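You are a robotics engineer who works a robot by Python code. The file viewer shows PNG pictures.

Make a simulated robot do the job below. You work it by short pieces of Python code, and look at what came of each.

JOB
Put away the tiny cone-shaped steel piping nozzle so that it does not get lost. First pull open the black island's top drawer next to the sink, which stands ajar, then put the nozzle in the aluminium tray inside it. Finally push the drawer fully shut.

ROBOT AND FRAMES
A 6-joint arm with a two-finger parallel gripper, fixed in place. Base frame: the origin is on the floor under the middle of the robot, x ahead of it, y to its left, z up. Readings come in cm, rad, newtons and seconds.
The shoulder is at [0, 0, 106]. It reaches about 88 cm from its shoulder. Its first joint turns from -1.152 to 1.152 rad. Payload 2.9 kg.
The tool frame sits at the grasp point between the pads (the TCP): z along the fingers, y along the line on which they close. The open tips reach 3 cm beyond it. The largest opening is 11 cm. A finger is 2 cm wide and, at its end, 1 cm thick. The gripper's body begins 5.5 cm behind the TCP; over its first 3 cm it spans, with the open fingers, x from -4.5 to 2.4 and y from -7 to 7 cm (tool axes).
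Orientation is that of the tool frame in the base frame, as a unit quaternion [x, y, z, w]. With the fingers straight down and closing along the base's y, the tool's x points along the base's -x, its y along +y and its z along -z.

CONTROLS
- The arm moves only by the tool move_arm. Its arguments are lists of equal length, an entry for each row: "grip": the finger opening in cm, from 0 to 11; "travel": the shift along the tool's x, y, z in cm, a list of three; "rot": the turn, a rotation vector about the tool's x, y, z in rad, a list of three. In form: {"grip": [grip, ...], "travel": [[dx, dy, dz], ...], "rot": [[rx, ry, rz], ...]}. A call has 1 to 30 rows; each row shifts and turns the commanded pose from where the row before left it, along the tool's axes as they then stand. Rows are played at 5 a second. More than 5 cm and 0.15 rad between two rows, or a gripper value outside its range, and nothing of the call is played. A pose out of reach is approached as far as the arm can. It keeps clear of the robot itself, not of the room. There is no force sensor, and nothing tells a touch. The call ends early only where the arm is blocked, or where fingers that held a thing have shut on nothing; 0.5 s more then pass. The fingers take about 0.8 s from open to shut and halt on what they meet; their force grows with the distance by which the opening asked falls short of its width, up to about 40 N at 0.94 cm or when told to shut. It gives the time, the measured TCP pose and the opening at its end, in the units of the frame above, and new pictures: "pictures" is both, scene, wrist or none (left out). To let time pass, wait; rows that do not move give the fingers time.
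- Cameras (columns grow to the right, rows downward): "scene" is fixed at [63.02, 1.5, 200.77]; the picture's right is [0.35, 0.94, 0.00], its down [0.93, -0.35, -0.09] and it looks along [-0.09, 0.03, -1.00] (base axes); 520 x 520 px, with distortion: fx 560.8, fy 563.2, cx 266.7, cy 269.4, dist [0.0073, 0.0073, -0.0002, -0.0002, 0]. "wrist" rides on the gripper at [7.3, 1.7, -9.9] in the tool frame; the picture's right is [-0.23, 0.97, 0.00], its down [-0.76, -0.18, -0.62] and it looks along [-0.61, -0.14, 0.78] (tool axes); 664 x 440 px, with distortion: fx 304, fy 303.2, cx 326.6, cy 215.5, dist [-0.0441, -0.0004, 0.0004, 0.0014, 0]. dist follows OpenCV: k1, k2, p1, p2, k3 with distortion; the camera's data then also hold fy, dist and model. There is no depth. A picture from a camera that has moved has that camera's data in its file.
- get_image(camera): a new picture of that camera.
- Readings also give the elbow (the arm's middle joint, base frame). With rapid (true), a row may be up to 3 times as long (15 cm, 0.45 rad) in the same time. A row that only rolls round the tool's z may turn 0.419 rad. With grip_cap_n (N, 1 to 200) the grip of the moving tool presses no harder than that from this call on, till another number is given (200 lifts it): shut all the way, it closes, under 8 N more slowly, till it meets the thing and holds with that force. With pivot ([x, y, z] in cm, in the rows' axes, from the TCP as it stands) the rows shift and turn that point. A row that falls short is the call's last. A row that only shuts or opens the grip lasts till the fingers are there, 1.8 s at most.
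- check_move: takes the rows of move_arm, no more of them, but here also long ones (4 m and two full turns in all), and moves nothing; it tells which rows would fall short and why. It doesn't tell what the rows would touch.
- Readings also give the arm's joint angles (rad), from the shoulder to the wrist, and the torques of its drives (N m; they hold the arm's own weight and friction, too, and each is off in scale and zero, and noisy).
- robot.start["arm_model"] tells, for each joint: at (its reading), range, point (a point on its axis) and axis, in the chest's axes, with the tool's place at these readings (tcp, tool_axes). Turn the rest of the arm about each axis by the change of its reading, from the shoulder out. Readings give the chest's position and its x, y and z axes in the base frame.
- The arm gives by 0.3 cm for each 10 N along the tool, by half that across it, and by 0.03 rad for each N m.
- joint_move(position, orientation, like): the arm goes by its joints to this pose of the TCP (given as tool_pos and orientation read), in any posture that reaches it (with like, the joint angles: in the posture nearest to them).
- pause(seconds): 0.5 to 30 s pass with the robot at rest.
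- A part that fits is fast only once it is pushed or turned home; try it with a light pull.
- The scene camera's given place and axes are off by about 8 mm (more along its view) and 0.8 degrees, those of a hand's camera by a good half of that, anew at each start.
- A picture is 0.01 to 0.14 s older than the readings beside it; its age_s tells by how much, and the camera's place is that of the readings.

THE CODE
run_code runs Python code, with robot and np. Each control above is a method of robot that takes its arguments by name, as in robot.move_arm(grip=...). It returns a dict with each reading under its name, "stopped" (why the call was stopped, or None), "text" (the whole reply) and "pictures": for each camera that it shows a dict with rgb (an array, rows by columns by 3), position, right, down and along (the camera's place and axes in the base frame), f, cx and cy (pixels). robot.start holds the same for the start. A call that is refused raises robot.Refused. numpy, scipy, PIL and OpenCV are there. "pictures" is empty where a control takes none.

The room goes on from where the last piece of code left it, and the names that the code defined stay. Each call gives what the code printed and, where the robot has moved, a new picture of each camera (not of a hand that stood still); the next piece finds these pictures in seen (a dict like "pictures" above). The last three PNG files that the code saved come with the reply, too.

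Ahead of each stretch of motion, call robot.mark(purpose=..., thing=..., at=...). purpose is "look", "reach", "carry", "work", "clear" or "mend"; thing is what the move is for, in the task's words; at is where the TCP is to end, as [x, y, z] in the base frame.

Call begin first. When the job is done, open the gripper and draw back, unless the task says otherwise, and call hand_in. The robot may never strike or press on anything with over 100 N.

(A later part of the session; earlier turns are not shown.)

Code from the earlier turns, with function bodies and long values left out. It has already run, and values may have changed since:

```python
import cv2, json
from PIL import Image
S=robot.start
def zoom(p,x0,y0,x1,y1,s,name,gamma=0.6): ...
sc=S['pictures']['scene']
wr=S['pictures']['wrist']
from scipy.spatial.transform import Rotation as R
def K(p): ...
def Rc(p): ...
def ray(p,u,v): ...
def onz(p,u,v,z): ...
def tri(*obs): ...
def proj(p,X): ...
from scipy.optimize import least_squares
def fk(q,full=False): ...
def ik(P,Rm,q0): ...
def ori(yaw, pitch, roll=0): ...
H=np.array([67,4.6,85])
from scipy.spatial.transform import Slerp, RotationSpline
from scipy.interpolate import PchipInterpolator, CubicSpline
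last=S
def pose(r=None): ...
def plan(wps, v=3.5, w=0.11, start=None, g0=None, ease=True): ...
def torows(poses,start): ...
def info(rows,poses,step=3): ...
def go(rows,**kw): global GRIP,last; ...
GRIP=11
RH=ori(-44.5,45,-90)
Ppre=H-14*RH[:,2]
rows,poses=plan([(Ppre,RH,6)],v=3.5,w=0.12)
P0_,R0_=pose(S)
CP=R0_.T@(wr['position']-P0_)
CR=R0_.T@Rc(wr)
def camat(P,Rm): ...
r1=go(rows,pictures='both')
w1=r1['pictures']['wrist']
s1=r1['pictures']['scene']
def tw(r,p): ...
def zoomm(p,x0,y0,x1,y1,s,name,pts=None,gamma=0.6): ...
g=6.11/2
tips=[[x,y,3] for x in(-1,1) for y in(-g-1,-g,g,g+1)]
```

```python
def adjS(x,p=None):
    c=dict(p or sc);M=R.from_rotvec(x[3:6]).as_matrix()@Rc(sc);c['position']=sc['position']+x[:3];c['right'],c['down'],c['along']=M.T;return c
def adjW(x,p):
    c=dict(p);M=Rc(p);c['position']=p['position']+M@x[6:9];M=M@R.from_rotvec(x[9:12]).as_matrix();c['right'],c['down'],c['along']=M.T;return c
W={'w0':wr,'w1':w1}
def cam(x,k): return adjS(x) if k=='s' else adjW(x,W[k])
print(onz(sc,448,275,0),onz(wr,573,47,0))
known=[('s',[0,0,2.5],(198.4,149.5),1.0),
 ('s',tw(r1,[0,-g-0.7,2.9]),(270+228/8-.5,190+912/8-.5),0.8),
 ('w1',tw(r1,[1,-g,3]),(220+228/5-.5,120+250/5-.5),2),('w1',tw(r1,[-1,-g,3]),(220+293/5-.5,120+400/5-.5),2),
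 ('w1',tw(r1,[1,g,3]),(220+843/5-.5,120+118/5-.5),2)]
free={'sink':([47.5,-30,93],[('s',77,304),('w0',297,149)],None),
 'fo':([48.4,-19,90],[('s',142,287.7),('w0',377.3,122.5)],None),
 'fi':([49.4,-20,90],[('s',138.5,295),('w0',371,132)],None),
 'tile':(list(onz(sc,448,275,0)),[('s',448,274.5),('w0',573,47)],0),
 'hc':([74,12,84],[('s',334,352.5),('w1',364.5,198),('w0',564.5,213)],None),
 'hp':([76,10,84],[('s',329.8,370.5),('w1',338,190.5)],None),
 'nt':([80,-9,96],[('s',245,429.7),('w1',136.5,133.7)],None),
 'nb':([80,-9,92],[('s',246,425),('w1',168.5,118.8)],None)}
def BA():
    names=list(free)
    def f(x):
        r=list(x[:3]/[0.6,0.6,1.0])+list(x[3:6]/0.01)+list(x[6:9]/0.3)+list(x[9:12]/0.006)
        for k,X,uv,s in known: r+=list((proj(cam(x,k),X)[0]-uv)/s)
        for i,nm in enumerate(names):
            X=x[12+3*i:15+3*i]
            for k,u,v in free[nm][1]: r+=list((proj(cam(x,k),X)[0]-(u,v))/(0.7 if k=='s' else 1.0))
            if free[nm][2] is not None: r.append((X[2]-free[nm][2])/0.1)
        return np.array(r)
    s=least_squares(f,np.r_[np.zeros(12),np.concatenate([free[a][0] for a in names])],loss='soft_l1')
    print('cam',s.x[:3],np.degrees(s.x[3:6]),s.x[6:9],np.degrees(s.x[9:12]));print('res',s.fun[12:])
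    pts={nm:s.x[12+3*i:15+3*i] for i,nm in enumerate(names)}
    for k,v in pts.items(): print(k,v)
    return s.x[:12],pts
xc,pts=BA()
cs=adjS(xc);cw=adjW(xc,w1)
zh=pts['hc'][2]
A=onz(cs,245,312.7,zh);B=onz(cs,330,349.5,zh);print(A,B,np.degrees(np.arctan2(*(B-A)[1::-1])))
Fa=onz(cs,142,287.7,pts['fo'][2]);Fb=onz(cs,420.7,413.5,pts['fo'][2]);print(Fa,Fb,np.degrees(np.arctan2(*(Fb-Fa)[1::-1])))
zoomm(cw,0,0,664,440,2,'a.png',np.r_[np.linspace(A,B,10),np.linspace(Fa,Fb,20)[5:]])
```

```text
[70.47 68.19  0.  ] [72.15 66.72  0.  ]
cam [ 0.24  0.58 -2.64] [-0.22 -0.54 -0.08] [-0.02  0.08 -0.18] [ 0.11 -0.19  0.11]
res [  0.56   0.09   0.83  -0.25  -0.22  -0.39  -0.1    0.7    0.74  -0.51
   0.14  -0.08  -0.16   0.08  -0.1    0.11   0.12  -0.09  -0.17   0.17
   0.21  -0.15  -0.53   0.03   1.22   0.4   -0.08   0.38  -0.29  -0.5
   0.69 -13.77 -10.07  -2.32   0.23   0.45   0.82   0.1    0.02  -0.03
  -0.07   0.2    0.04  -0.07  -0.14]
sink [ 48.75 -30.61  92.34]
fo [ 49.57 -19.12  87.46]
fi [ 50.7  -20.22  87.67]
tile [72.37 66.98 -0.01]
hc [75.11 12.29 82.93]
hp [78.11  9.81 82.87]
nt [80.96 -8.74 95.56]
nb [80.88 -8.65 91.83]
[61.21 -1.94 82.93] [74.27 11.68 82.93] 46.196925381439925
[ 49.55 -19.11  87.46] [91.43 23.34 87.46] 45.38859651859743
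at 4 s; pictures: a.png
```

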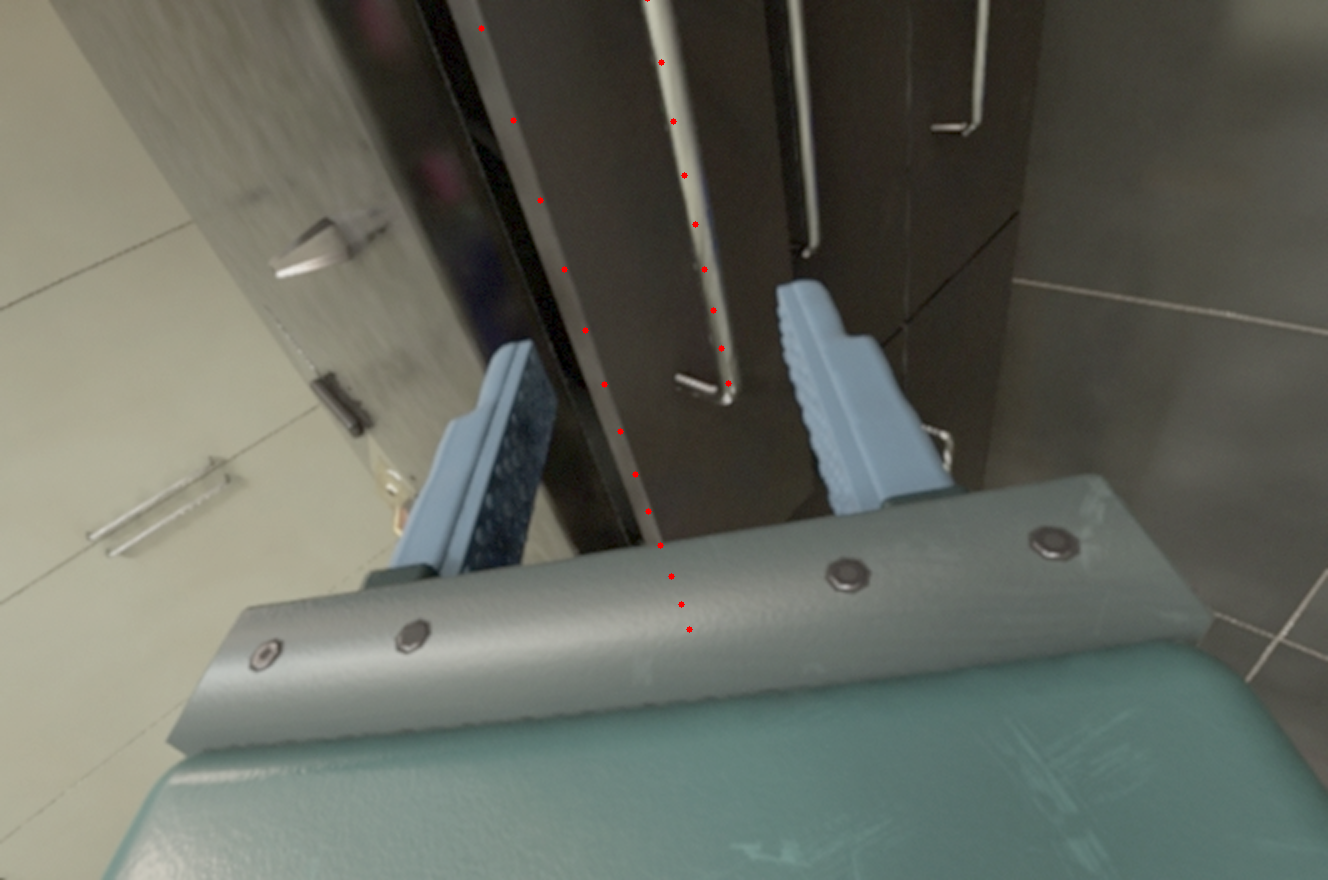

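```python
free['hc']=([74,12,84],[('s',334,352.5),('w1',364.5,198)],None)
xc,pts=BA()
cs=adjS(xc);cw=adjW(xc,w1)
zh=pts['hc'][2]
A=onz(cs,245,313.2,zh);B=onz(cs,330,350.2,zh);print(A,B,np.degrees(np.arctan2(*(B-A)[1::-1])))
Fa=onz(cs,142,287.7,pts['fo'][2]);Fb=onz(cs,420.7,413.0,pts['fo'][2]);print(Fa,Fb,np.degrees(np.arctan2(*(Fb-Fa)[1::-1])))
Ga=onz(cs,138.5,295,pts['fo'][2]);Gb=onz(cs,418,421.3,pts['fo'][2]);print(Ga,Gb,np.degrees(np.arctan2(*(Gb-Ga)[1::-1])))
Ta=onz(cs,10,81.5,0);Tb=onz(cs,448,274.5,0);print('tile',np.degrees(np.arctan2(*(Tb-Ta)[1::-1])))
yaw=45.5;t=np.array([np.cos(np.radians(yaw)),np.sin(np.radians(yaw)),0]);n=np.array([-t[1],t[0],0]);ez=np.array([0,0,1.])
def tn(X): X=np.array(X);return np.array([X@t,X@n,X[2]])
for nm,X in dict(A=A,B=B,Fa=Fa,Fb=Fb,Ga=Ga,Gb=Gb,edge1=onz(cs,150,309,92),edge2=onz(cs,430,435,92),**pts).items(): print(nm,tn(X))
zoomm(cw,0,0,664,440,2,'a.png',np.r_[np.linspace(A,B,10),np.linspace(Fa,Fb,20)[5:]])
zoomm(cs,210,290,360,390,7,'b.png',np.r_[np.linspace(A,B,10),np.linspace(Fa,Fb,20)[5:]])
```

```text
cam [ 0.17  0.47 -2.51] [-0.12 -0.59 -0.09] [-0.06  0.05 -0.39] [-0.1   0.07  0.12]
res [-0.11  0.14  0.31 -0.18 -0.08 -0.37 -0.09  0.5   0.06 -0.24  0.23 -0.12
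 -0.25  0.13  0.02 -0.02 -0.02  0.02 -0.05  0.05  0.06 -0.04 -0.11  0.04
  0.19  0.04 -0.02  0.3  -0.09 -0.13 -0.19 -2.08  0.23  0.44  0.8   0.13
  0.03 -0.04 -0.09  0.22  0.05 -0.07 -0.16]
sink [ 48.78 -30.48  92.54]
fo [ 49.6  -18.99  87.71]
fi [ 50.74 -20.08  87.92]
tile [72.52 67.4  -0.  ]
hc [75.2  12.39 82.71]
hp [78.19  9.94 82.78]
nt [81.   -8.69 95.55]
nb [80.93 -8.59 91.81]
[61.33 -1.9  82.71] [74.47 11.75 82.71] 46.081537180906714
[ 49.59 -18.99  87.71] [91.35 23.44 87.71] 45.46478097271138
[ 50.7  -20.12  87.71] [92.62 22.37 87.71] 45.38408042682745
tile 45.47425618843
A [ 41.63 -45.07  82.71]
B [ 60.57 -44.88  82.71]
Fa [ 21.21 -48.69  87.71]
Fb [ 80.75 -48.72  87.71]
Ga [ 21.19 -50.26  87.71]
Gb [ 80.87 -50.38  87.71]
edge1 [ 25.24 -51.51  92.  ]
edge2 [ 82.49 -51.51  92.  ]
sink [ 12.45 -56.16  92.54]
fo [ 21.22 -48.69  87.71]
fi [ 21.24 -50.26  87.92]
tile [98.9  -4.49 -0.  ]
hc [ 61.54 -44.95  82.71]
hp [ 61.89 -48.8   82.78]
nt [ 50.58 -63.86  95.55]
nb [ 50.59 -63.74  91.81]
at 4 s; pictures: a.png, b.png
```

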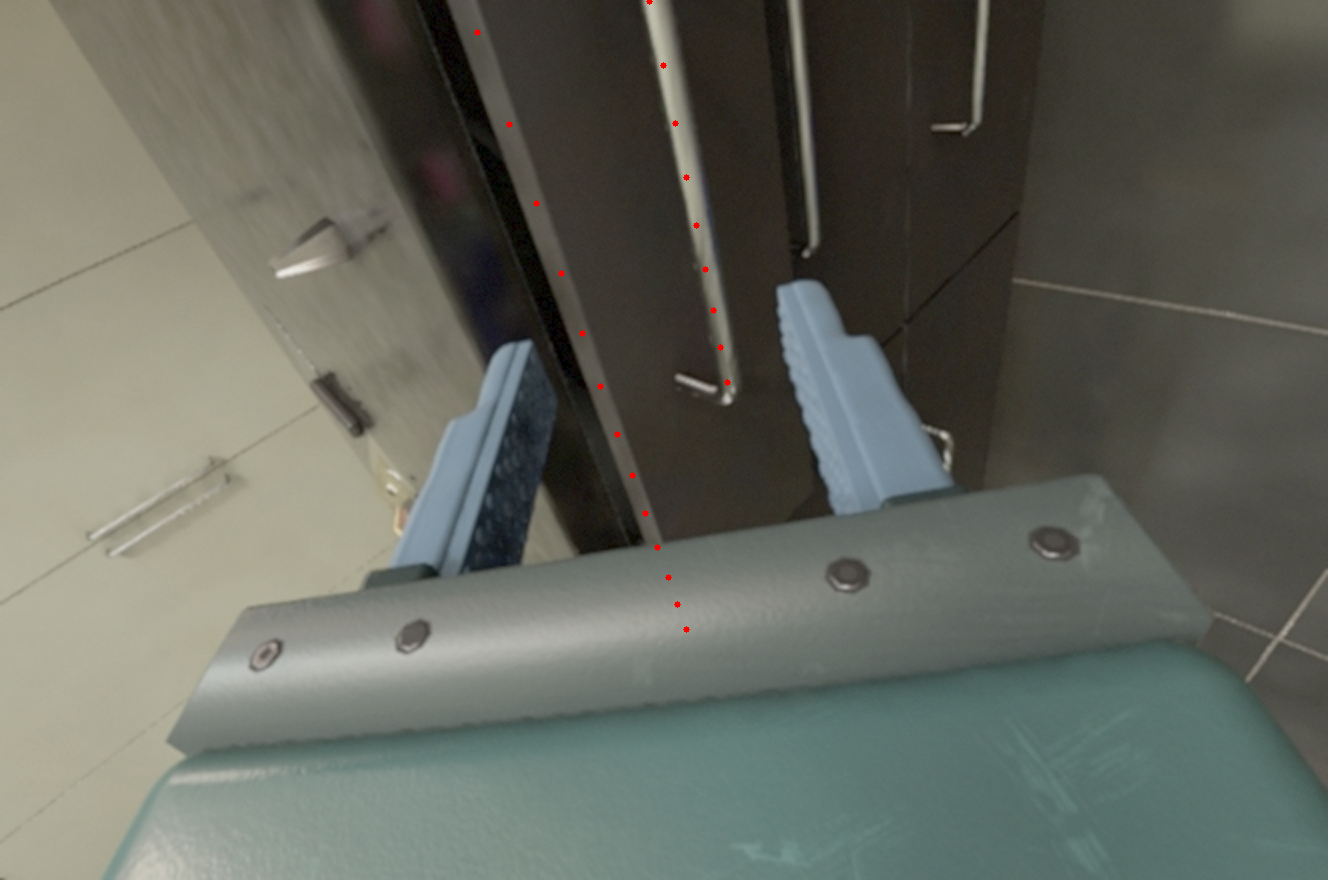

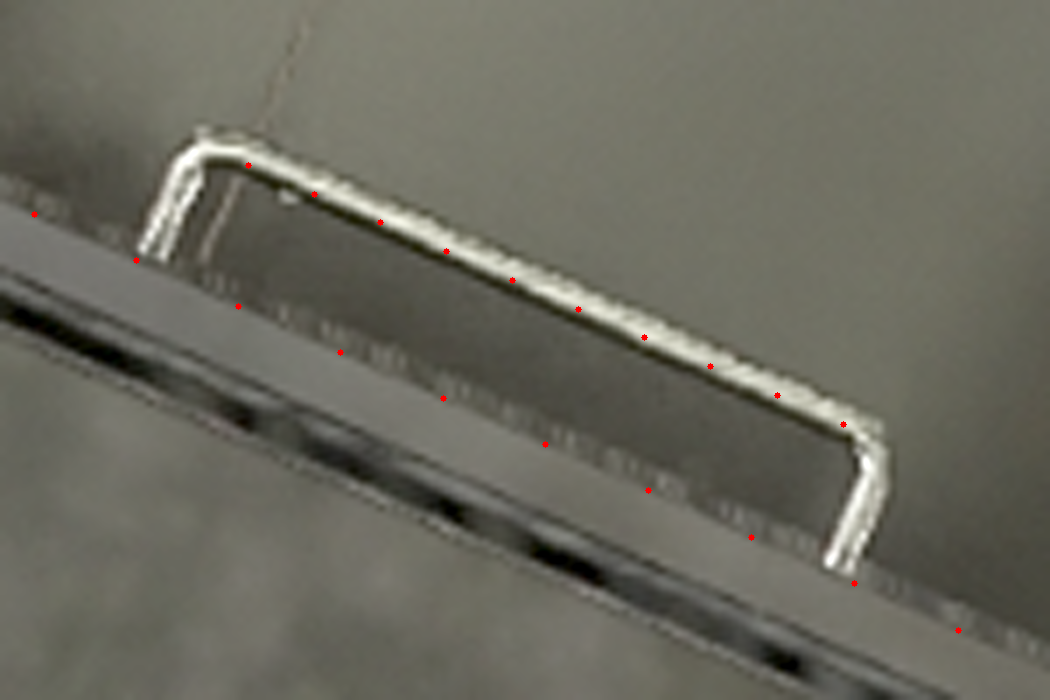

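```python
def Wd(a,b,c): return a*t+b*n+c*ez
Hb=Wd(51,-44.9,82.6)
RH=ori(-44.5,45,-90)
Pg=Hb-1.4*RH[:,2]
rows,poses=plan([(Pg-6*RH[:,2],RH,3.3),(Pg,RH,3.3)],v=2.2);info(rows,poses,1)
robot.mark(purpose='reach',thing="top drawer's handle",at=[float(x) for x in Pg])
r2=go(rows,pictures='both');w2=r2['pictures']['wrist'];s2=r2['pictures']['scene']
print(Pg)
zoomm(adjW(xc,w2),0,0,664,440,2,'a.png',np.linspace(Hb-8*t,Hb+8*t,17))
zoom(s2,220,240,360,380,7,'b.png')
```

```text
rows 9 max 2.11 0.001
0 [60.22 11.4  94.35] [-0.48  0.9   0.    1.41  0.81  0.38 -0.8 ] 0.0 5.8
1 [60.89 10.98 93.1 ] [-0.47  0.94  0.    1.39  0.8   0.37 -0.8 ] 0.0 5.3
2 [61.87 10.29 91.36] [-0.45  0.98  0.    1.36  0.79  0.35 -0.8 ] 0.0 4.7
3 [62.87  9.53 89.68] [-0.43  1.03  0.    1.32  0.77  0.33 -0.8 ] 0.0 4.0
4 [63.89  8.7  88.06] [-0.41  1.07  0.    1.28  0.76  0.32 -0.81] 0.0 3.4
5 [64.93  7.78 86.51] [-0.38  1.12  0.    1.23  0.75  0.31 -0.83] 0.0 3.3
6 [65.99  6.74 85.02] [-0.36  1.16  0.    1.18  0.74  0.3  -0.84] 0.0 3.3
7 [66.74  5.95 84.01] [-0.34  1.2   0.    1.14  0.73  0.3  -0.86] 0.0 3.3
8 [67.07  5.6  83.59] [-0.34  1.21  0.    1.13  0.73  0.3  -0.86] 0.0 3.3
time: 5.7
tool_pos: [67.09, 5.74, 83.68]
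orientation: [-0.357, 0.853, -0.351, 0.147]
gripper_width: 3.4
joint angles: [-0.337, 1.204, 0.0, 1.131, 0.726, 0.3, -0.864]
joint torques: [0.05, -16.77, -0.16, -4.81, 0.78, -0.56, 0.14]
elbow: [33.35, 11.45, 116.47]
joints allow a turn about the tool's z of: [3.84, -2.094]
chest position: [0.03, 0.05, 106.02]
chest axes: [[1.0, 0.0, 0.0], [0.0, 1.0, 0.0], [0.0, 0.0, 1.0]]
[67.07  5.6  83.59]
at 6 s; pictures: scene, wrist, a.png, b.png
```

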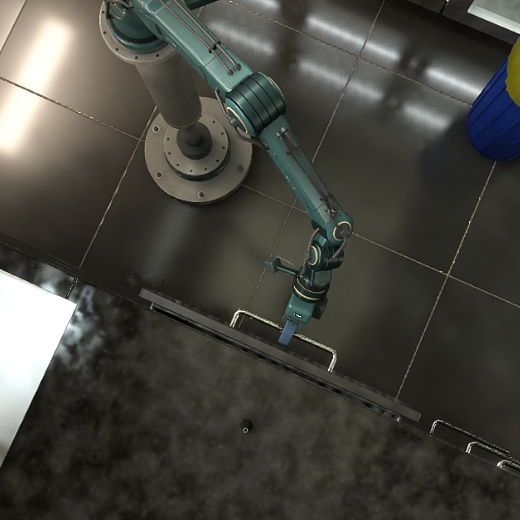

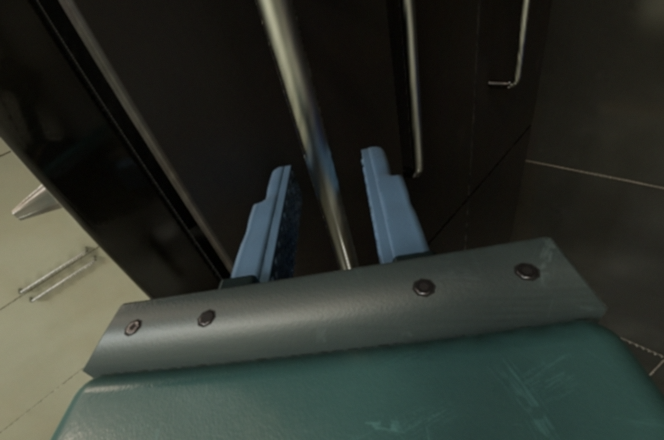

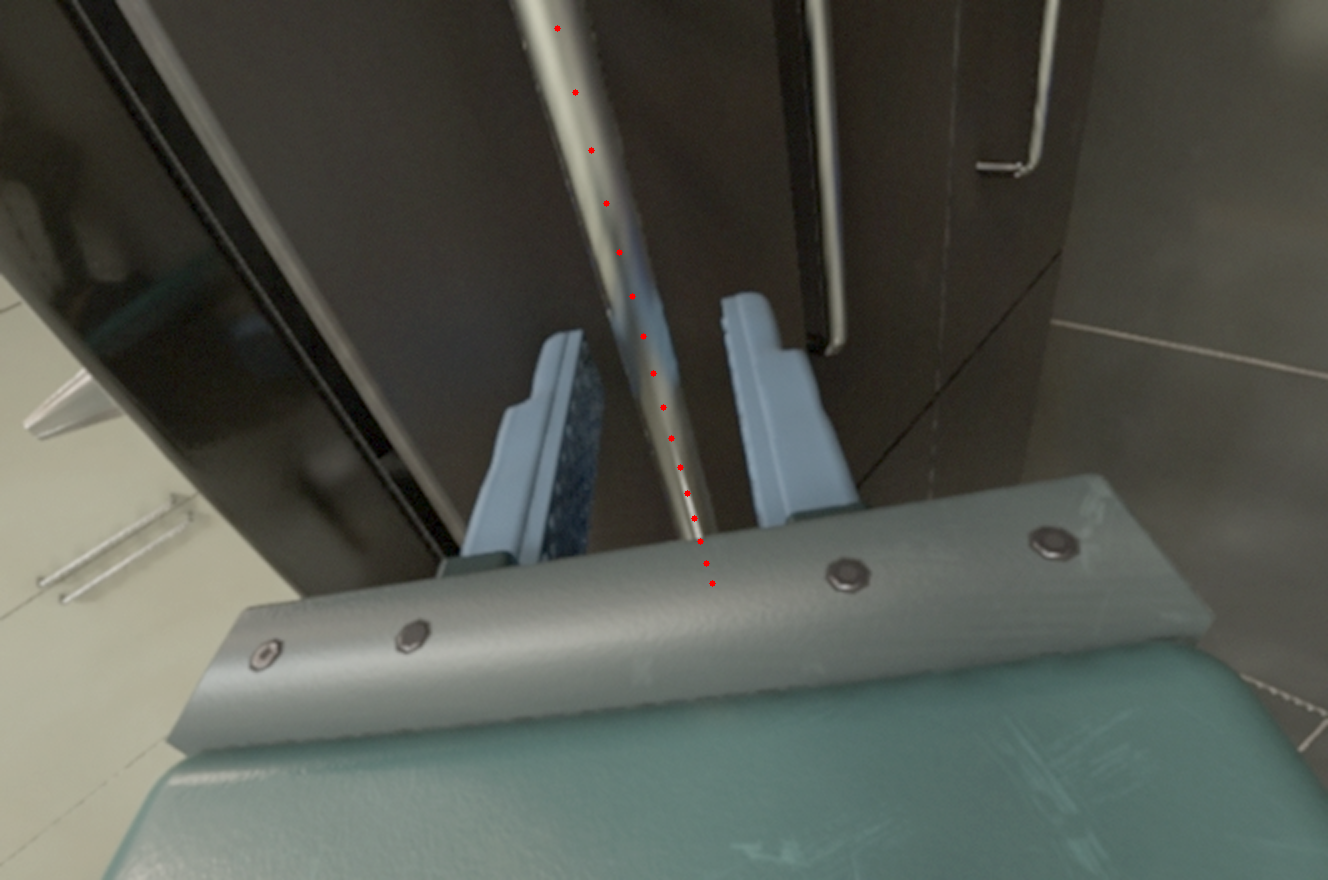

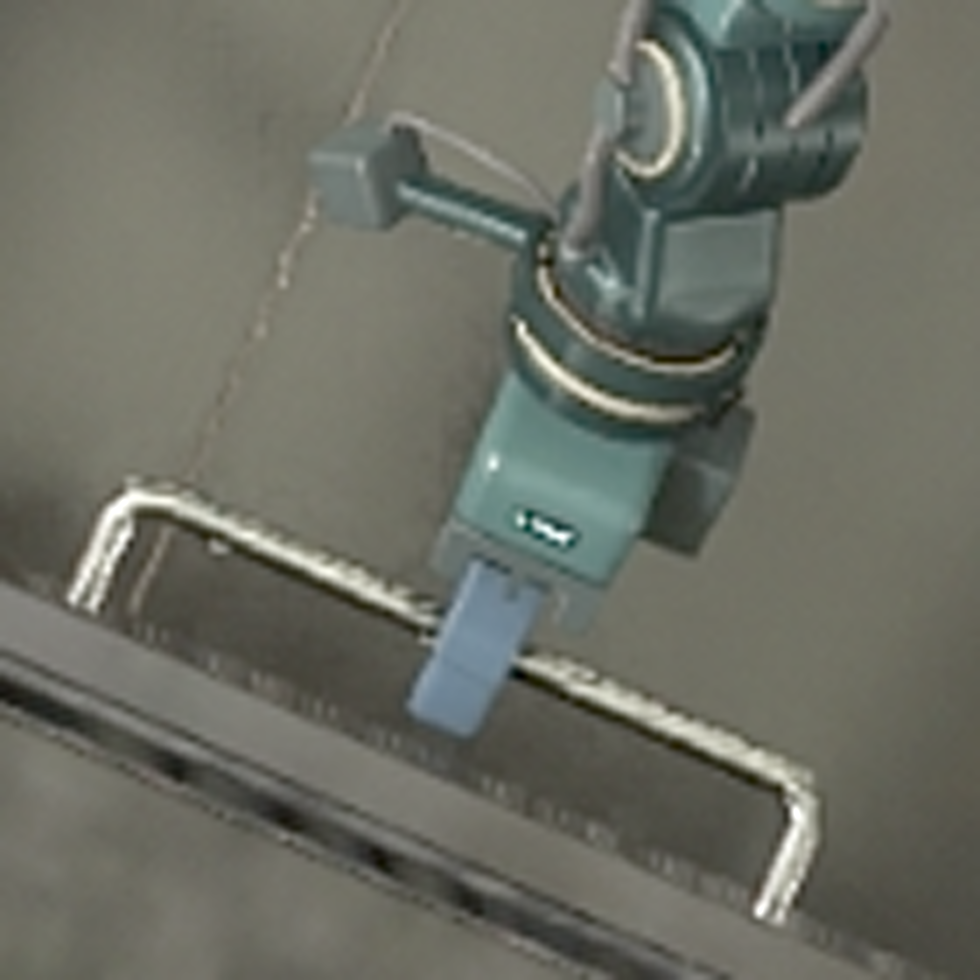

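```python
Pc,Rcur=pose()
robot.mark(purpose='work',thing="top drawer (pull open by its handle)",at=[float(x) for x in Pc+24*n])
r=go({'grip':[0],'travel':[[0,0,0]],'rot':[[0,0,0]]},pictures='none')
if 0.5<r['gripper_width']<1.4 and not r['stopped']:
    Pc,Rcur=pose()
    rows,poses=plan([(Pc+24*n,Rcur,0)],v=2.0)
    r3=go(rows,pictures='both');w3=r3['pictures']['wrist'];s3=r3['pictures']['scene']
    print(tn(Pc),tn(pose()[0]))
    zoom(s3,130,150,490,450,3,'a.png')
```

```text
time: 6.5
tool_pos: [67.04, 5.58, 83.79]
orientation: [-0.357, 0.852, -0.353, 0.148]
gripper_width: 1.16
joint angles: [-0.337, 1.203, 0.0, 1.131, 0.728, 0.3, -0.864]
joint torques: [-1.66, -14.53, -0.4, -3.69, -0.09, -0.16, 0.18]
elbow: [33.19, 11.86, 116.46]
joints allow a turn about the tool's z of: [3.84, -2.094]
chest position: [0.02, 0.04, 106.02]
chest axes: [[1.0, 0.0, 0.0001], [0.0, 1.0, 0.0001], [-0.0001, -0.0001, 1.0]]
time: 9.7
tool_pos: [50.06, 22.43, 83.95]
orientation: [-0.356, 0.851, -0.355, 0.151]
gripper_width: 1.17
joint angles: [-0.771, 1.063, 0.0, 1.529, 0.86, 0.361, -0.422]
joint torques: [-0.6, -12.66, -0.73, -2.2, 0.41, 0.78, 0.08]
elbow: [23.98, 23.23, 121.24]
joints allow a turn about the tool's z of: [3.316, -2.443]
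chest position: [0.03, 0.05, 106.02]
chest axes: [[1.0, 0.0, 0.0], [0.0, 1.0, 0.0], [0.0, 0.0, 1.0]]
[ 50.97 -43.91  83.79] [ 51.09 -19.98  83.95]
at 10 s; pictures: scene, wrist, a.png
```

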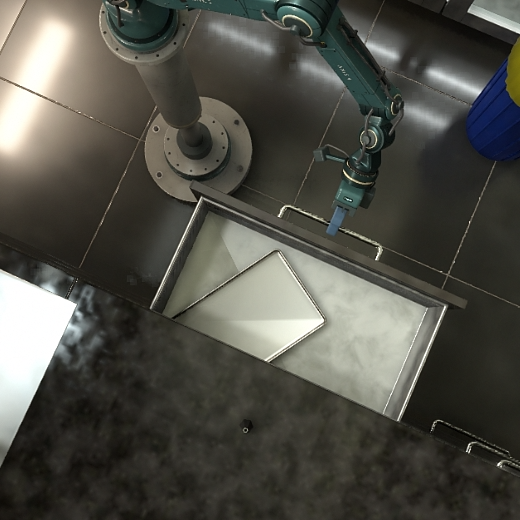

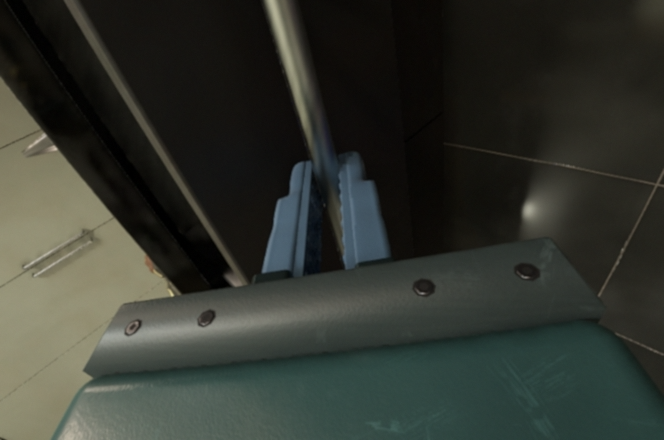

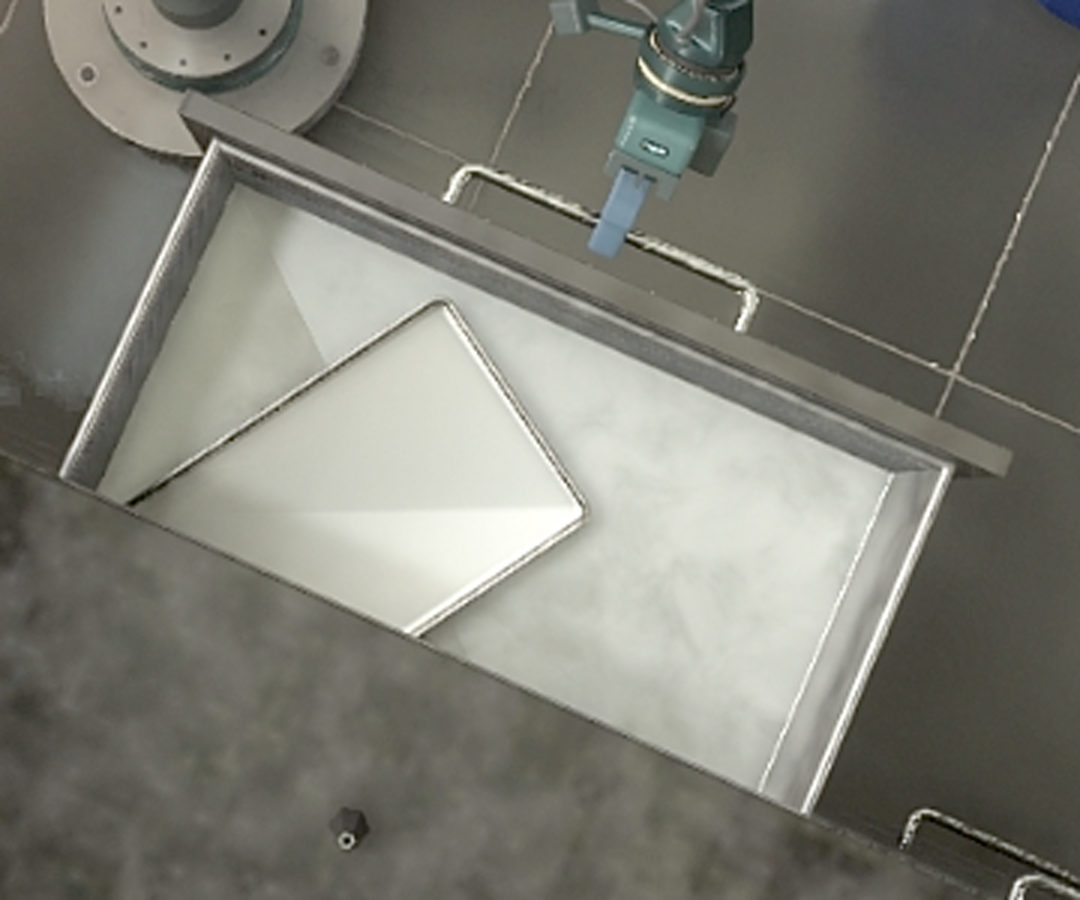

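```python
def px3(u,v): return (130+u/3-.5+1/6,150+v/3-.5+1/6)
cs=adjS(xc,s3)
print('box corner',tn(tri((cs,152,303.5),(adjW(xc,wr),379,139))[0]))
for z in (86,85): print('top',z,[tn(onz(cs,*px3(*q),z)) for q in [(220,149),(942,471),(70,477),(803,810)]])
for z in (78,76,74,72,70): print('bot',z,[tn(onz(cs,*px3(*q),z)) for q in [(235,182),(892,474),(97,490),(760,790)]])
for z in (76,): print('tray',z,[tn(onz(cs,*px3(*q),z)) for q in [(441,299),(588,513),(128,503),(418,636)]])
print('nozzle tip',tri((cs,245,429.7),(adjW(xc,w1),136.5,133.7),(adjW(xc,w2),15.5,215.5),(adjW(xc,w3),25.5,152.5)))
zoom(w2,0,170,90,240,10,'a.png');zoom(w3,0,110,90,180,10,'b.png');zoom(s3,226,407,266,447,20,'c.png')
```

```text
box corner [ 23.85 -51.01  85.69]
top 86 [array([ 24.6 , -27.56,  86.  ]), array([ 77.49, -27.76,  86.  ]), array([ 24.6 , -51.65,  86.  ]), array([ 77.59, -51.85,  86.  ])]
top 85 [array([ 24.41, -27.42,  85.  ]), array([ 77.77, -27.61,  85.  ]), array([ 24.41, -51.72,  85.  ]), array([ 77.87, -51.92,  85.  ])]
bot 78 [array([ 25.08, -28.16,  78.  ]), array([ 76.58, -28.26,  78.  ]), array([ 25.24, -52.28,  78.  ]), array([ 76.57, -52.39,  78.  ])]
bot 76 [array([ 24.74, -27.9 ,  76.  ]), array([ 77.09, -28.  ,  76.  ]), array([ 24.9 , -52.42,  76.  ]), array([ 77.08, -52.53,  76.  ])]
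bot 74 [array([ 24.4 , -27.64,  74.  ]), array([ 77.6 , -27.75,  74.  ]), array([ 24.56, -52.56,  74.  ]), array([ 77.6 , -52.68,  74.  ])]
bot 72 [array([ 24.06, -27.39,  72.  ]), array([ 78.12, -27.49,  72.  ]), array([ 24.22, -52.71,  72.  ]), array([ 78.11, -52.82,  72.  ])]
bot 70 [array([ 23.71, -27.13,  70.  ]), array([ 78.63, -27.24,  70.  ]), array([ 23.88, -52.85,  70.  ]), array([ 78.62, -52.97,  70.  ])]
tray 76 [array([ 42.06, -29.64,  76.  ]), array([ 58.06, -39.52,  76.  ]), array([ 27.34, -52.36,  76.  ]), array([ 50.37, -52.53,  76.  ])]
nozzle tip (array([81.07, -8.61, 95.45]), [0.12, 0.13, 0.23, 0.29])
at 10 s; pictures: a.png, b.png, c.png
```

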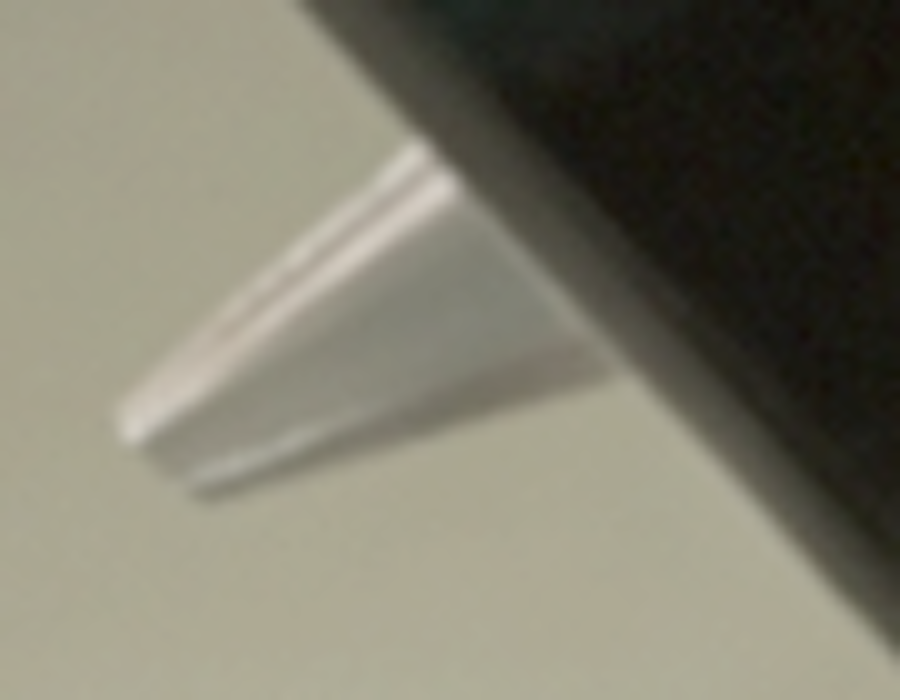

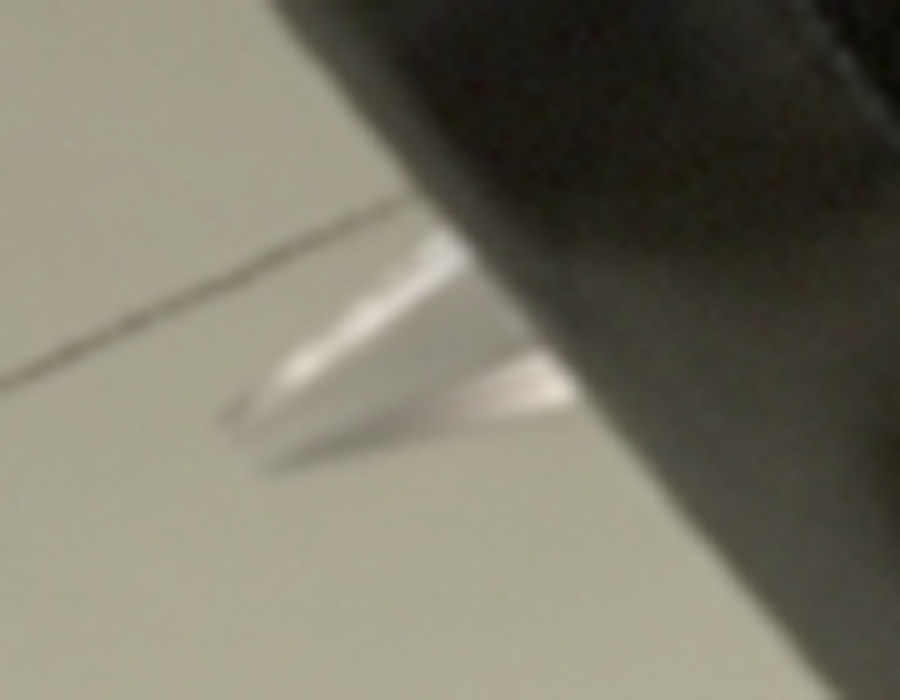

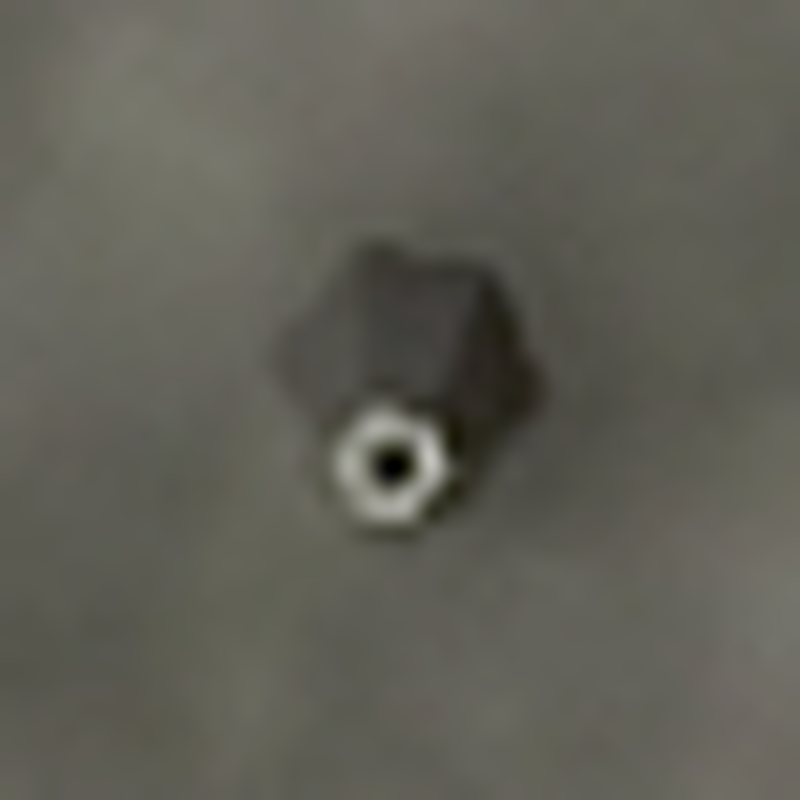

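```python
import itertools
def boxpts(x,y,z,s=1.0):
    f=lambda a:np.linspace(a[0],a[1],max(2,int(abs(a[1]-a[0])/s)+1))
    return np.array(list(itertools.product(f(x),f(y),f(z))))
def hand(g):
    h=g/2
    cc=CP-1.8*CR[:,2]
    return {'fing':np.r_[boxpts((-1,1),(h,h+1),(0.8,3)),boxpts((-1,1),(-h-1,-h),(0.8,3)),boxpts((-1.2,1.2),(h,h+1.7),(-5.5,0.8)),boxpts((-1.2,1.2),(-h-1.7,-h),(-5.5,0.8))],
      'body':np.r_[boxpts((-4.5,2.4),(-7,7),(-8.5,-5.5)),boxpts((-5.5,3),(-5,5),(-13,-8.5)),boxpts((-4,4),(-4,4),(-24,-12))],
      'cam':cc+boxpts((-1.6,1.6),(-1.6,1.6),(-2,2))@CR.T}
def obst(d):
    return {'counter':((-50,150),(-140,-51.5),(88,92)),'cab':((-50,150),(-140,-52.5),(0,88)),
     'front':((21.2,80.8),(-50.3+d,-48.7+d),(68,87.7)),'boxf':((23.8,78.4),(-51.7+d,-50.3+d),(74,86)),
     'left':((23.8,24.7),(-60,-50.3+d),(74,86)),'right':((77.5,78.4),(-60,-50.3+d),(74,86)),'floor':((23.8,78.4),(-60,-50.3+d),(70,75.3)),
     'bar':((40,62),(-45.4+d,-44.4+d),(82.2,83.2))}
def clear(P,Rm,g,d=24):
    out={}
    for k,p in hand(g).items():
        X=(P+p@Rm.T)@np.stack([t,n,ez],1);best=(99,'')
        for o,b in obst(d).items():
            b=np.array(b,float);D=np.linalg.norm(np.maximum(0,np.maximum(b[:,0]-X,X-b[:,1])),axis=1).min()
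            best=min(best,(round(float(D),1),o))
        out[k]=best
    return out
PIT=47
def tcp_for(base,Rm,h=0.45): return np.array(base)+h*ez-3*Rm[:,2]-1*Rm[:,0]
for az in (0,10,20,30,40):
  for (a,b) in ((44,-43),(46,-42),(47,-41)):
    Rm=ori(az,PIT);P=tcp_for(Wd(a,b,75.3),Rm);q,e=ik(P,Rm,[0,1,0,1.5,0,0.1,0])
    print(az,a,b,q,round(e,2),clear(P,Rm,4),clear(P+6*ez,Rm,4)['body'])
NZ=np.array([81.03,-8.64,91.95]);RN=ori(0,PIT);PN=tcp_for(NZ,RN);print(PN,ik(PN,RN,[0.1,1,0,0.6,0,0.5,0]),clear(PN,RN,5))
```

```text
0 44 -43 [-0.03  1.05  0.    1.75  0.02 -0.41  0.03] 0.0 {'fing': (0.5, 'floor'), 'body': (2.3, 'boxf'), 'cam': (0.2, 'boxf')} (4.9, 'counter')
0 46 -42 [-0.08  1.06  0.    1.72  0.06 -0.38  0.08] 0.0 {'fing': (0.5, 'floor'), 'body': (1.5, 'boxf'), 'cam': (0.0, 'boxf')} (4.3, 'boxf')
0 47 -41 [-0.11  1.06  0.    1.71  0.08 -0.38  0.11] 0.0 {'fing': (0.5, 'floor'), 'body': (0.7, 'boxf'), 'cam': (0.0, 'boxf')} (3.5, 'boxf')
10 44 -43 [ 0.05  1.05  0.    1.74 -0.16 -0.38 -0.23] 0.0 {'fing': (0.5, 'floor'), 'body': (3.6, 'boxf'), 'cam': (2.0, 'boxf')} (3.8, 'counter')
10 46 -42 [ 0.    1.06  0.    1.71 -0.13 -0.37 -0.17] 0.0 {'fing': (0.5, 'floor'), 'body': (2.8, 'boxf'), 'cam': (1.0, 'boxf')} (4.6, 'boxf')
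10 47 -41 [-0.03  1.06  0.    1.71 -0.1  -0.37 -0.14] 0.0 {'fing': (0.5, 'floor'), 'body': (1.9, 'boxf'), 'cam': (0.0, 'boxf')} (3.7, 'boxf')
20 44 -43 [ 0.12  1.07  0.    1.7  -0.33 -0.31 -0.46] 0.0 {'fing': (0.5, 'floor'), 'body': (3.6, 'counter'), 'cam': (3.9, 'floor')} (2.9, 'counter')
20 46 -42 [ 0.07  1.07  0.    1.68 -0.3  -0.3  -0.41] 0.0 {'fing': (0.5, 'floor'), 'body': (4.2, 'boxf'), 'cam': (3.2, 'boxf')} (3.9, 'counter')
20 47 -41 [ 0.04  1.07  0.    1.68 -0.28 -0.31 -0.38] 0.0 {'fing': (0.5, 'floor'), 'body': (3.2, 'boxf'), 'cam': (2.2, 'boxf')} (4.1, 'boxf')
30 44 -43 [ 0.18  1.09  0.    1.64 -0.47 -0.19 -0.65] 0.0 {'fing': (0.5, 'floor'), 'body': (2.7, 'counter'), 'cam': (2.6, 'left')} (2.2, 'counter')
30 46 -42 [ 0.14  1.1   0.    1.62 -0.44 -0.19 -0.61] 0.0 {'fing': (0.5, 'floor'), 'body': (3.7, 'counter'), 'cam': (3.9, 'floor')} (3.2, 'counter')
30 47 -41 [ 0.11  1.1   0.    1.63 -0.42 -0.21 -0.58] 0.0 {'fing': (0.5, 'floor'), 'body': (4.2, 'boxf'), 'cam': (3.9, 'floor')} (4.2, 'counter')
40 44 -43 [ 0.23  1.13  0.    1.55 -0.58 -0.04 -0.8 ] 0.0 {'fing': (0.5, 'floor'), 'body': (1.9, 'counter'), 'cam': (1.9, 'left')} (1.7, 'counter')
40 46 -42 [ 0.19  1.13  0.    1.53 -0.56 -0.05 -0.76] 0.0 {'fing': (0.5, 'floor'), 'body': (2.9, 'counter'), 'cam': (3.9, 'floor')} (2.7, 'counter')
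40 47 -41 [ 0.16  1.13  0.    1.54 -0.54 -0.07 -0.74] 0.0 {'fing': (0.5, 'floor'), 'body': (3.9, 'counter'), 'cam': (3.9, 'floor')} (3.7, 'counter')
[79.72 -8.64 95.28] (array([ 0.14,  1.24,  0.  ,  0.6 , -0.11,  0.56, -0.04]), np.float64(1.0195469764730849e-13)) {'fing': (0.4, 'counter'), 'body': (5.7, 'counter'), 'cam': (3.9, 'counter')}
at 10 s; pictures: none, as the robot has not moved
```

```python
Pc,Rcur=pose()
Pb=Pc-5.5*Rcur[:,2]
Ppre=PN-7*RN[:,2]+1.0*ez
Rmid=Slerp([0,1],R.from_matrix([Rcur,RN]))(0.35).as_matrix()
wps=[(Pb,Rcur,3.3),(Wd(50,-23,100),Rmid,4),(Ppre,RN,5)]
rows,poses=plan(wps,v=3.2,w=0.12,g0=3.3);info(rows,poses)
for P,Rm,g_ in poses: print(tn(P),clear(P,Rm,g_))
print(robot.check_move(**rows)['text'])
```

```text
rows 20 max 3.97 0.087
0 [49.37 23.12 84.57] [-0.79  1.05  0.    1.54  0.87  0.38 -0.41] 0.0 3.3
3 [47.74 24.5  91.57] [-0.82  0.87  0.    1.62  0.86  0.44 -0.36] 0.0 3.5
6 [51.14 19.95 99.86] [-0.67  0.64  0.    1.68  0.71  0.43 -0.3 ] 0.0 4.0
9 [ 55.28  14.7  100.62] [-0.48  0.61  0.    1.69  0.53  0.33 -0.22] 0.0 4.2
12 [ 60.64   8.2  101.07] [-0.27  0.63  0.    1.62  0.33  0.28 -0.19] 0.0 4.5
15 [ 67.2    0.42 101.32] [-0.05  0.73  0.    1.42  0.11  0.3  -0.15] 0.0 4.7
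18 [ 74.12  -7.68 101.39] [ 0.13  0.93  0.    1.05 -0.09  0.42 -0.08] 0.0 5.0
19 [ 74.94  -8.64 101.4 ] [ 0.15  0.96  0.    0.99 -0.11  0.45 -0.06] 0.0 5.0
[ 51.1  -19.    84.57] {'fing': (1.0, 'bar'), 'body': (7.4, 'bar'), 'cam': (10.8, 'bar')}
[ 51.09 -17.01  86.07] {'fing': (1.9, 'bar'), 'body': (9.8, 'front'), 'cam': (13.3, 'bar')}
[ 51.06 -16.1   88.43] {'fing': (3.9, 'bar'), 'body': (12.1, 'front'), 'cam': (15.6, 'bar')}
[ 50.94 -16.87  91.57] {'fing': (5.1, 'front'), 'body': (13.6, 'front'), 'cam': (17.1, 'bar')}
[ 50.69 -18.42  95.07] {'fing': (6.8, 'front'), 'body': (15.0, 'front'), 'cam': (18.0, 'front')}
[ 50.38 -20.4   98.11] {'fing': (7.7, 'front'), 'body': (16.0, 'front'), 'cam': (18.7, 'front')}
[ 50.07 -22.49  99.86] {'fing': (8.4, 'front'), 'body': (16.2, 'front'), 'cam': (18.7, 'front')}
[ 49.8  -24.51 100.19] {'fing': (8.3, 'front'), 'body': (15.4, 'front'), 'cam': (17.8, 'front')}
[ 49.52 -26.72 100.42] {'fing': (8.5, 'front'), 'body': (14.6, 'front'), 'cam': (16.8, 'front')}
[ 49.23 -29.12 100.62] {'fing': (8.9, 'front'), 'body': (14.0, 'front'), 'cam': (15.9, 'front')}
[ 48.95 -31.72 100.79] {'fing': (10.0, 'front'), 'body': (13.7, 'front'), 'cam': (15.2, 'front')}
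[ 48.65 -34.52 100.94] {'fing': (11.6, 'front'), 'body': (13.9, 'front'), 'cam': (15.0, 'front')}
[ 48.35 -37.51 101.07] {'fing': (12.5, 'counter'), 'body': (14.4, 'front'), 'cam': (15.0, 'front')}
[ 48.04 -40.69 101.17] {'fing': (10.0, 'counter'), 'body': (15.5, 'front'), 'cam': (15.5, 'front')}
[ 47.73 -44.07 101.26] {'fing': (8.0, 'counter'), 'body': (14.8, 'counter'), 'cam': (16.3, 'front')}
[ 47.4  -47.64 101.32] {'fing': (6.8, 'counter'), 'body': (13.4, 'counter'), 'cam': (16.4, 'counter')}
[ 47.07 -51.41 101.36] {'fing': (6.2, 'counter'), 'body': (12.4, 'counter'), 'cam': (13.7, 'counter')}
[ 46.72 -55.36 101.39] {'fing': (6.3, 'counter'), 'body': (11.9, 'counter'), 'cam': (11.5, 'counter')}
[ 46.47 -58.24 101.39] {'fing': (6.5, 'counter'), 'body': (11.7, 'counter'), 'cam': (10.4, 'counter')}
[ 46.36 -59.51 101.4 ] {'fing': (6.5, 'counter'), 'body': (11.8, 'counter'), 'cam': (10.1, 'counter')}
every row is in reach
at 10 s; pictures: scene, wrist
```

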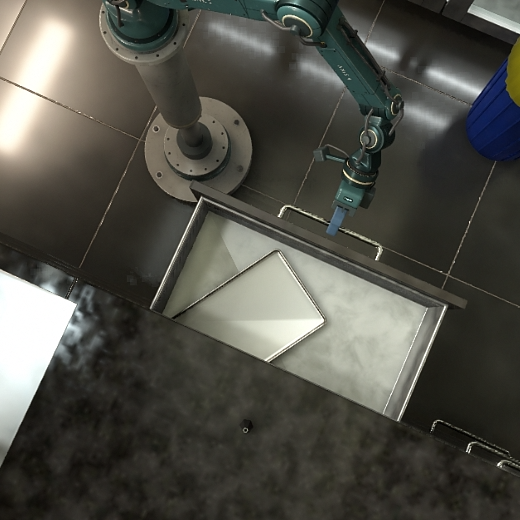

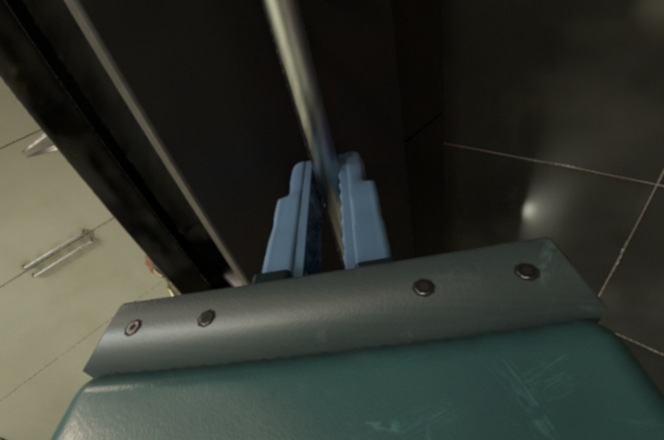

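```python
robot.mark(purpose='clear',thing="top drawer's handle",at=[float(x) for x in Pb])
r=go({'grip':[3.3],'travel':[[0,0,0]],'rot':[[0,0,0]]},pictures='none')
assert r['gripper_width']>2.8
rows,poses=plan(wps,v=3.2,w=0.12)
robot.mark(purpose='reach',thing="piping nozzle",at=[float(x) for x in PN])
r4=go(rows,pictures='both');w4=r4['pictures']['wrist'];s4=r4['pictures']['scene']
print(Ppre)
zoomm(adjW(xc,w4),230,70,430,240,6,'a.png',[NZ,NZ+3.6*ez])
zoom(s4,130,150,490,450,3,'b.png')
```

```text
time: 10.5
tool_pos: [50.03, 22.29, 83.66]
orientation: [-0.359, 0.851, -0.354, 0.146]
gripper_width: 3.25
joint angles: [-0.771, 1.065, 0.0, 1.527, 0.86, 0.365, -0.426]
joint torques: [0.15, -14.07, -0.69, -3.11, 1.1, -0.3, 0.2]
elbow: [24.02, 23.37, 121.53]
joints allow a turn about the tool's z of: [3.316, -2.443]
chest position: [0.03, 0.05, 106.02]
chest axes: [[1.0, 0.0, 0.0], [0.0, 1.0, 0.0], [0.0, 0.0, 1.0]]
time: 15.0
tool_pos: [74.88, -8.78, 101.64]
orientation: [0.001, 0.932, -0.001, 0.363]
gripper_width: 4.98
joint angles: [0.152, 0.953, 0.0, 0.986, -0.115, 0.461, -0.061]
joint torques: [-0.08, -16.91, -0.27, -6.5, 0.0, -0.66, 0.18]
elbow: [31.28, -4.8, 124.95]
joints allow a turn about the tool's z of: [2.967, -2.793]
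chest position: [0.03, 0.05, 106.02]
chest axes: [[1.0, 0.0, 0.0], [0.0, 1.0, 0.0], [0.0, 0.0, 1.0]]
[ 74.94  -8.64 101.4 ]
at 15 s; pictures: scene, wrist, a.png, b.png
```

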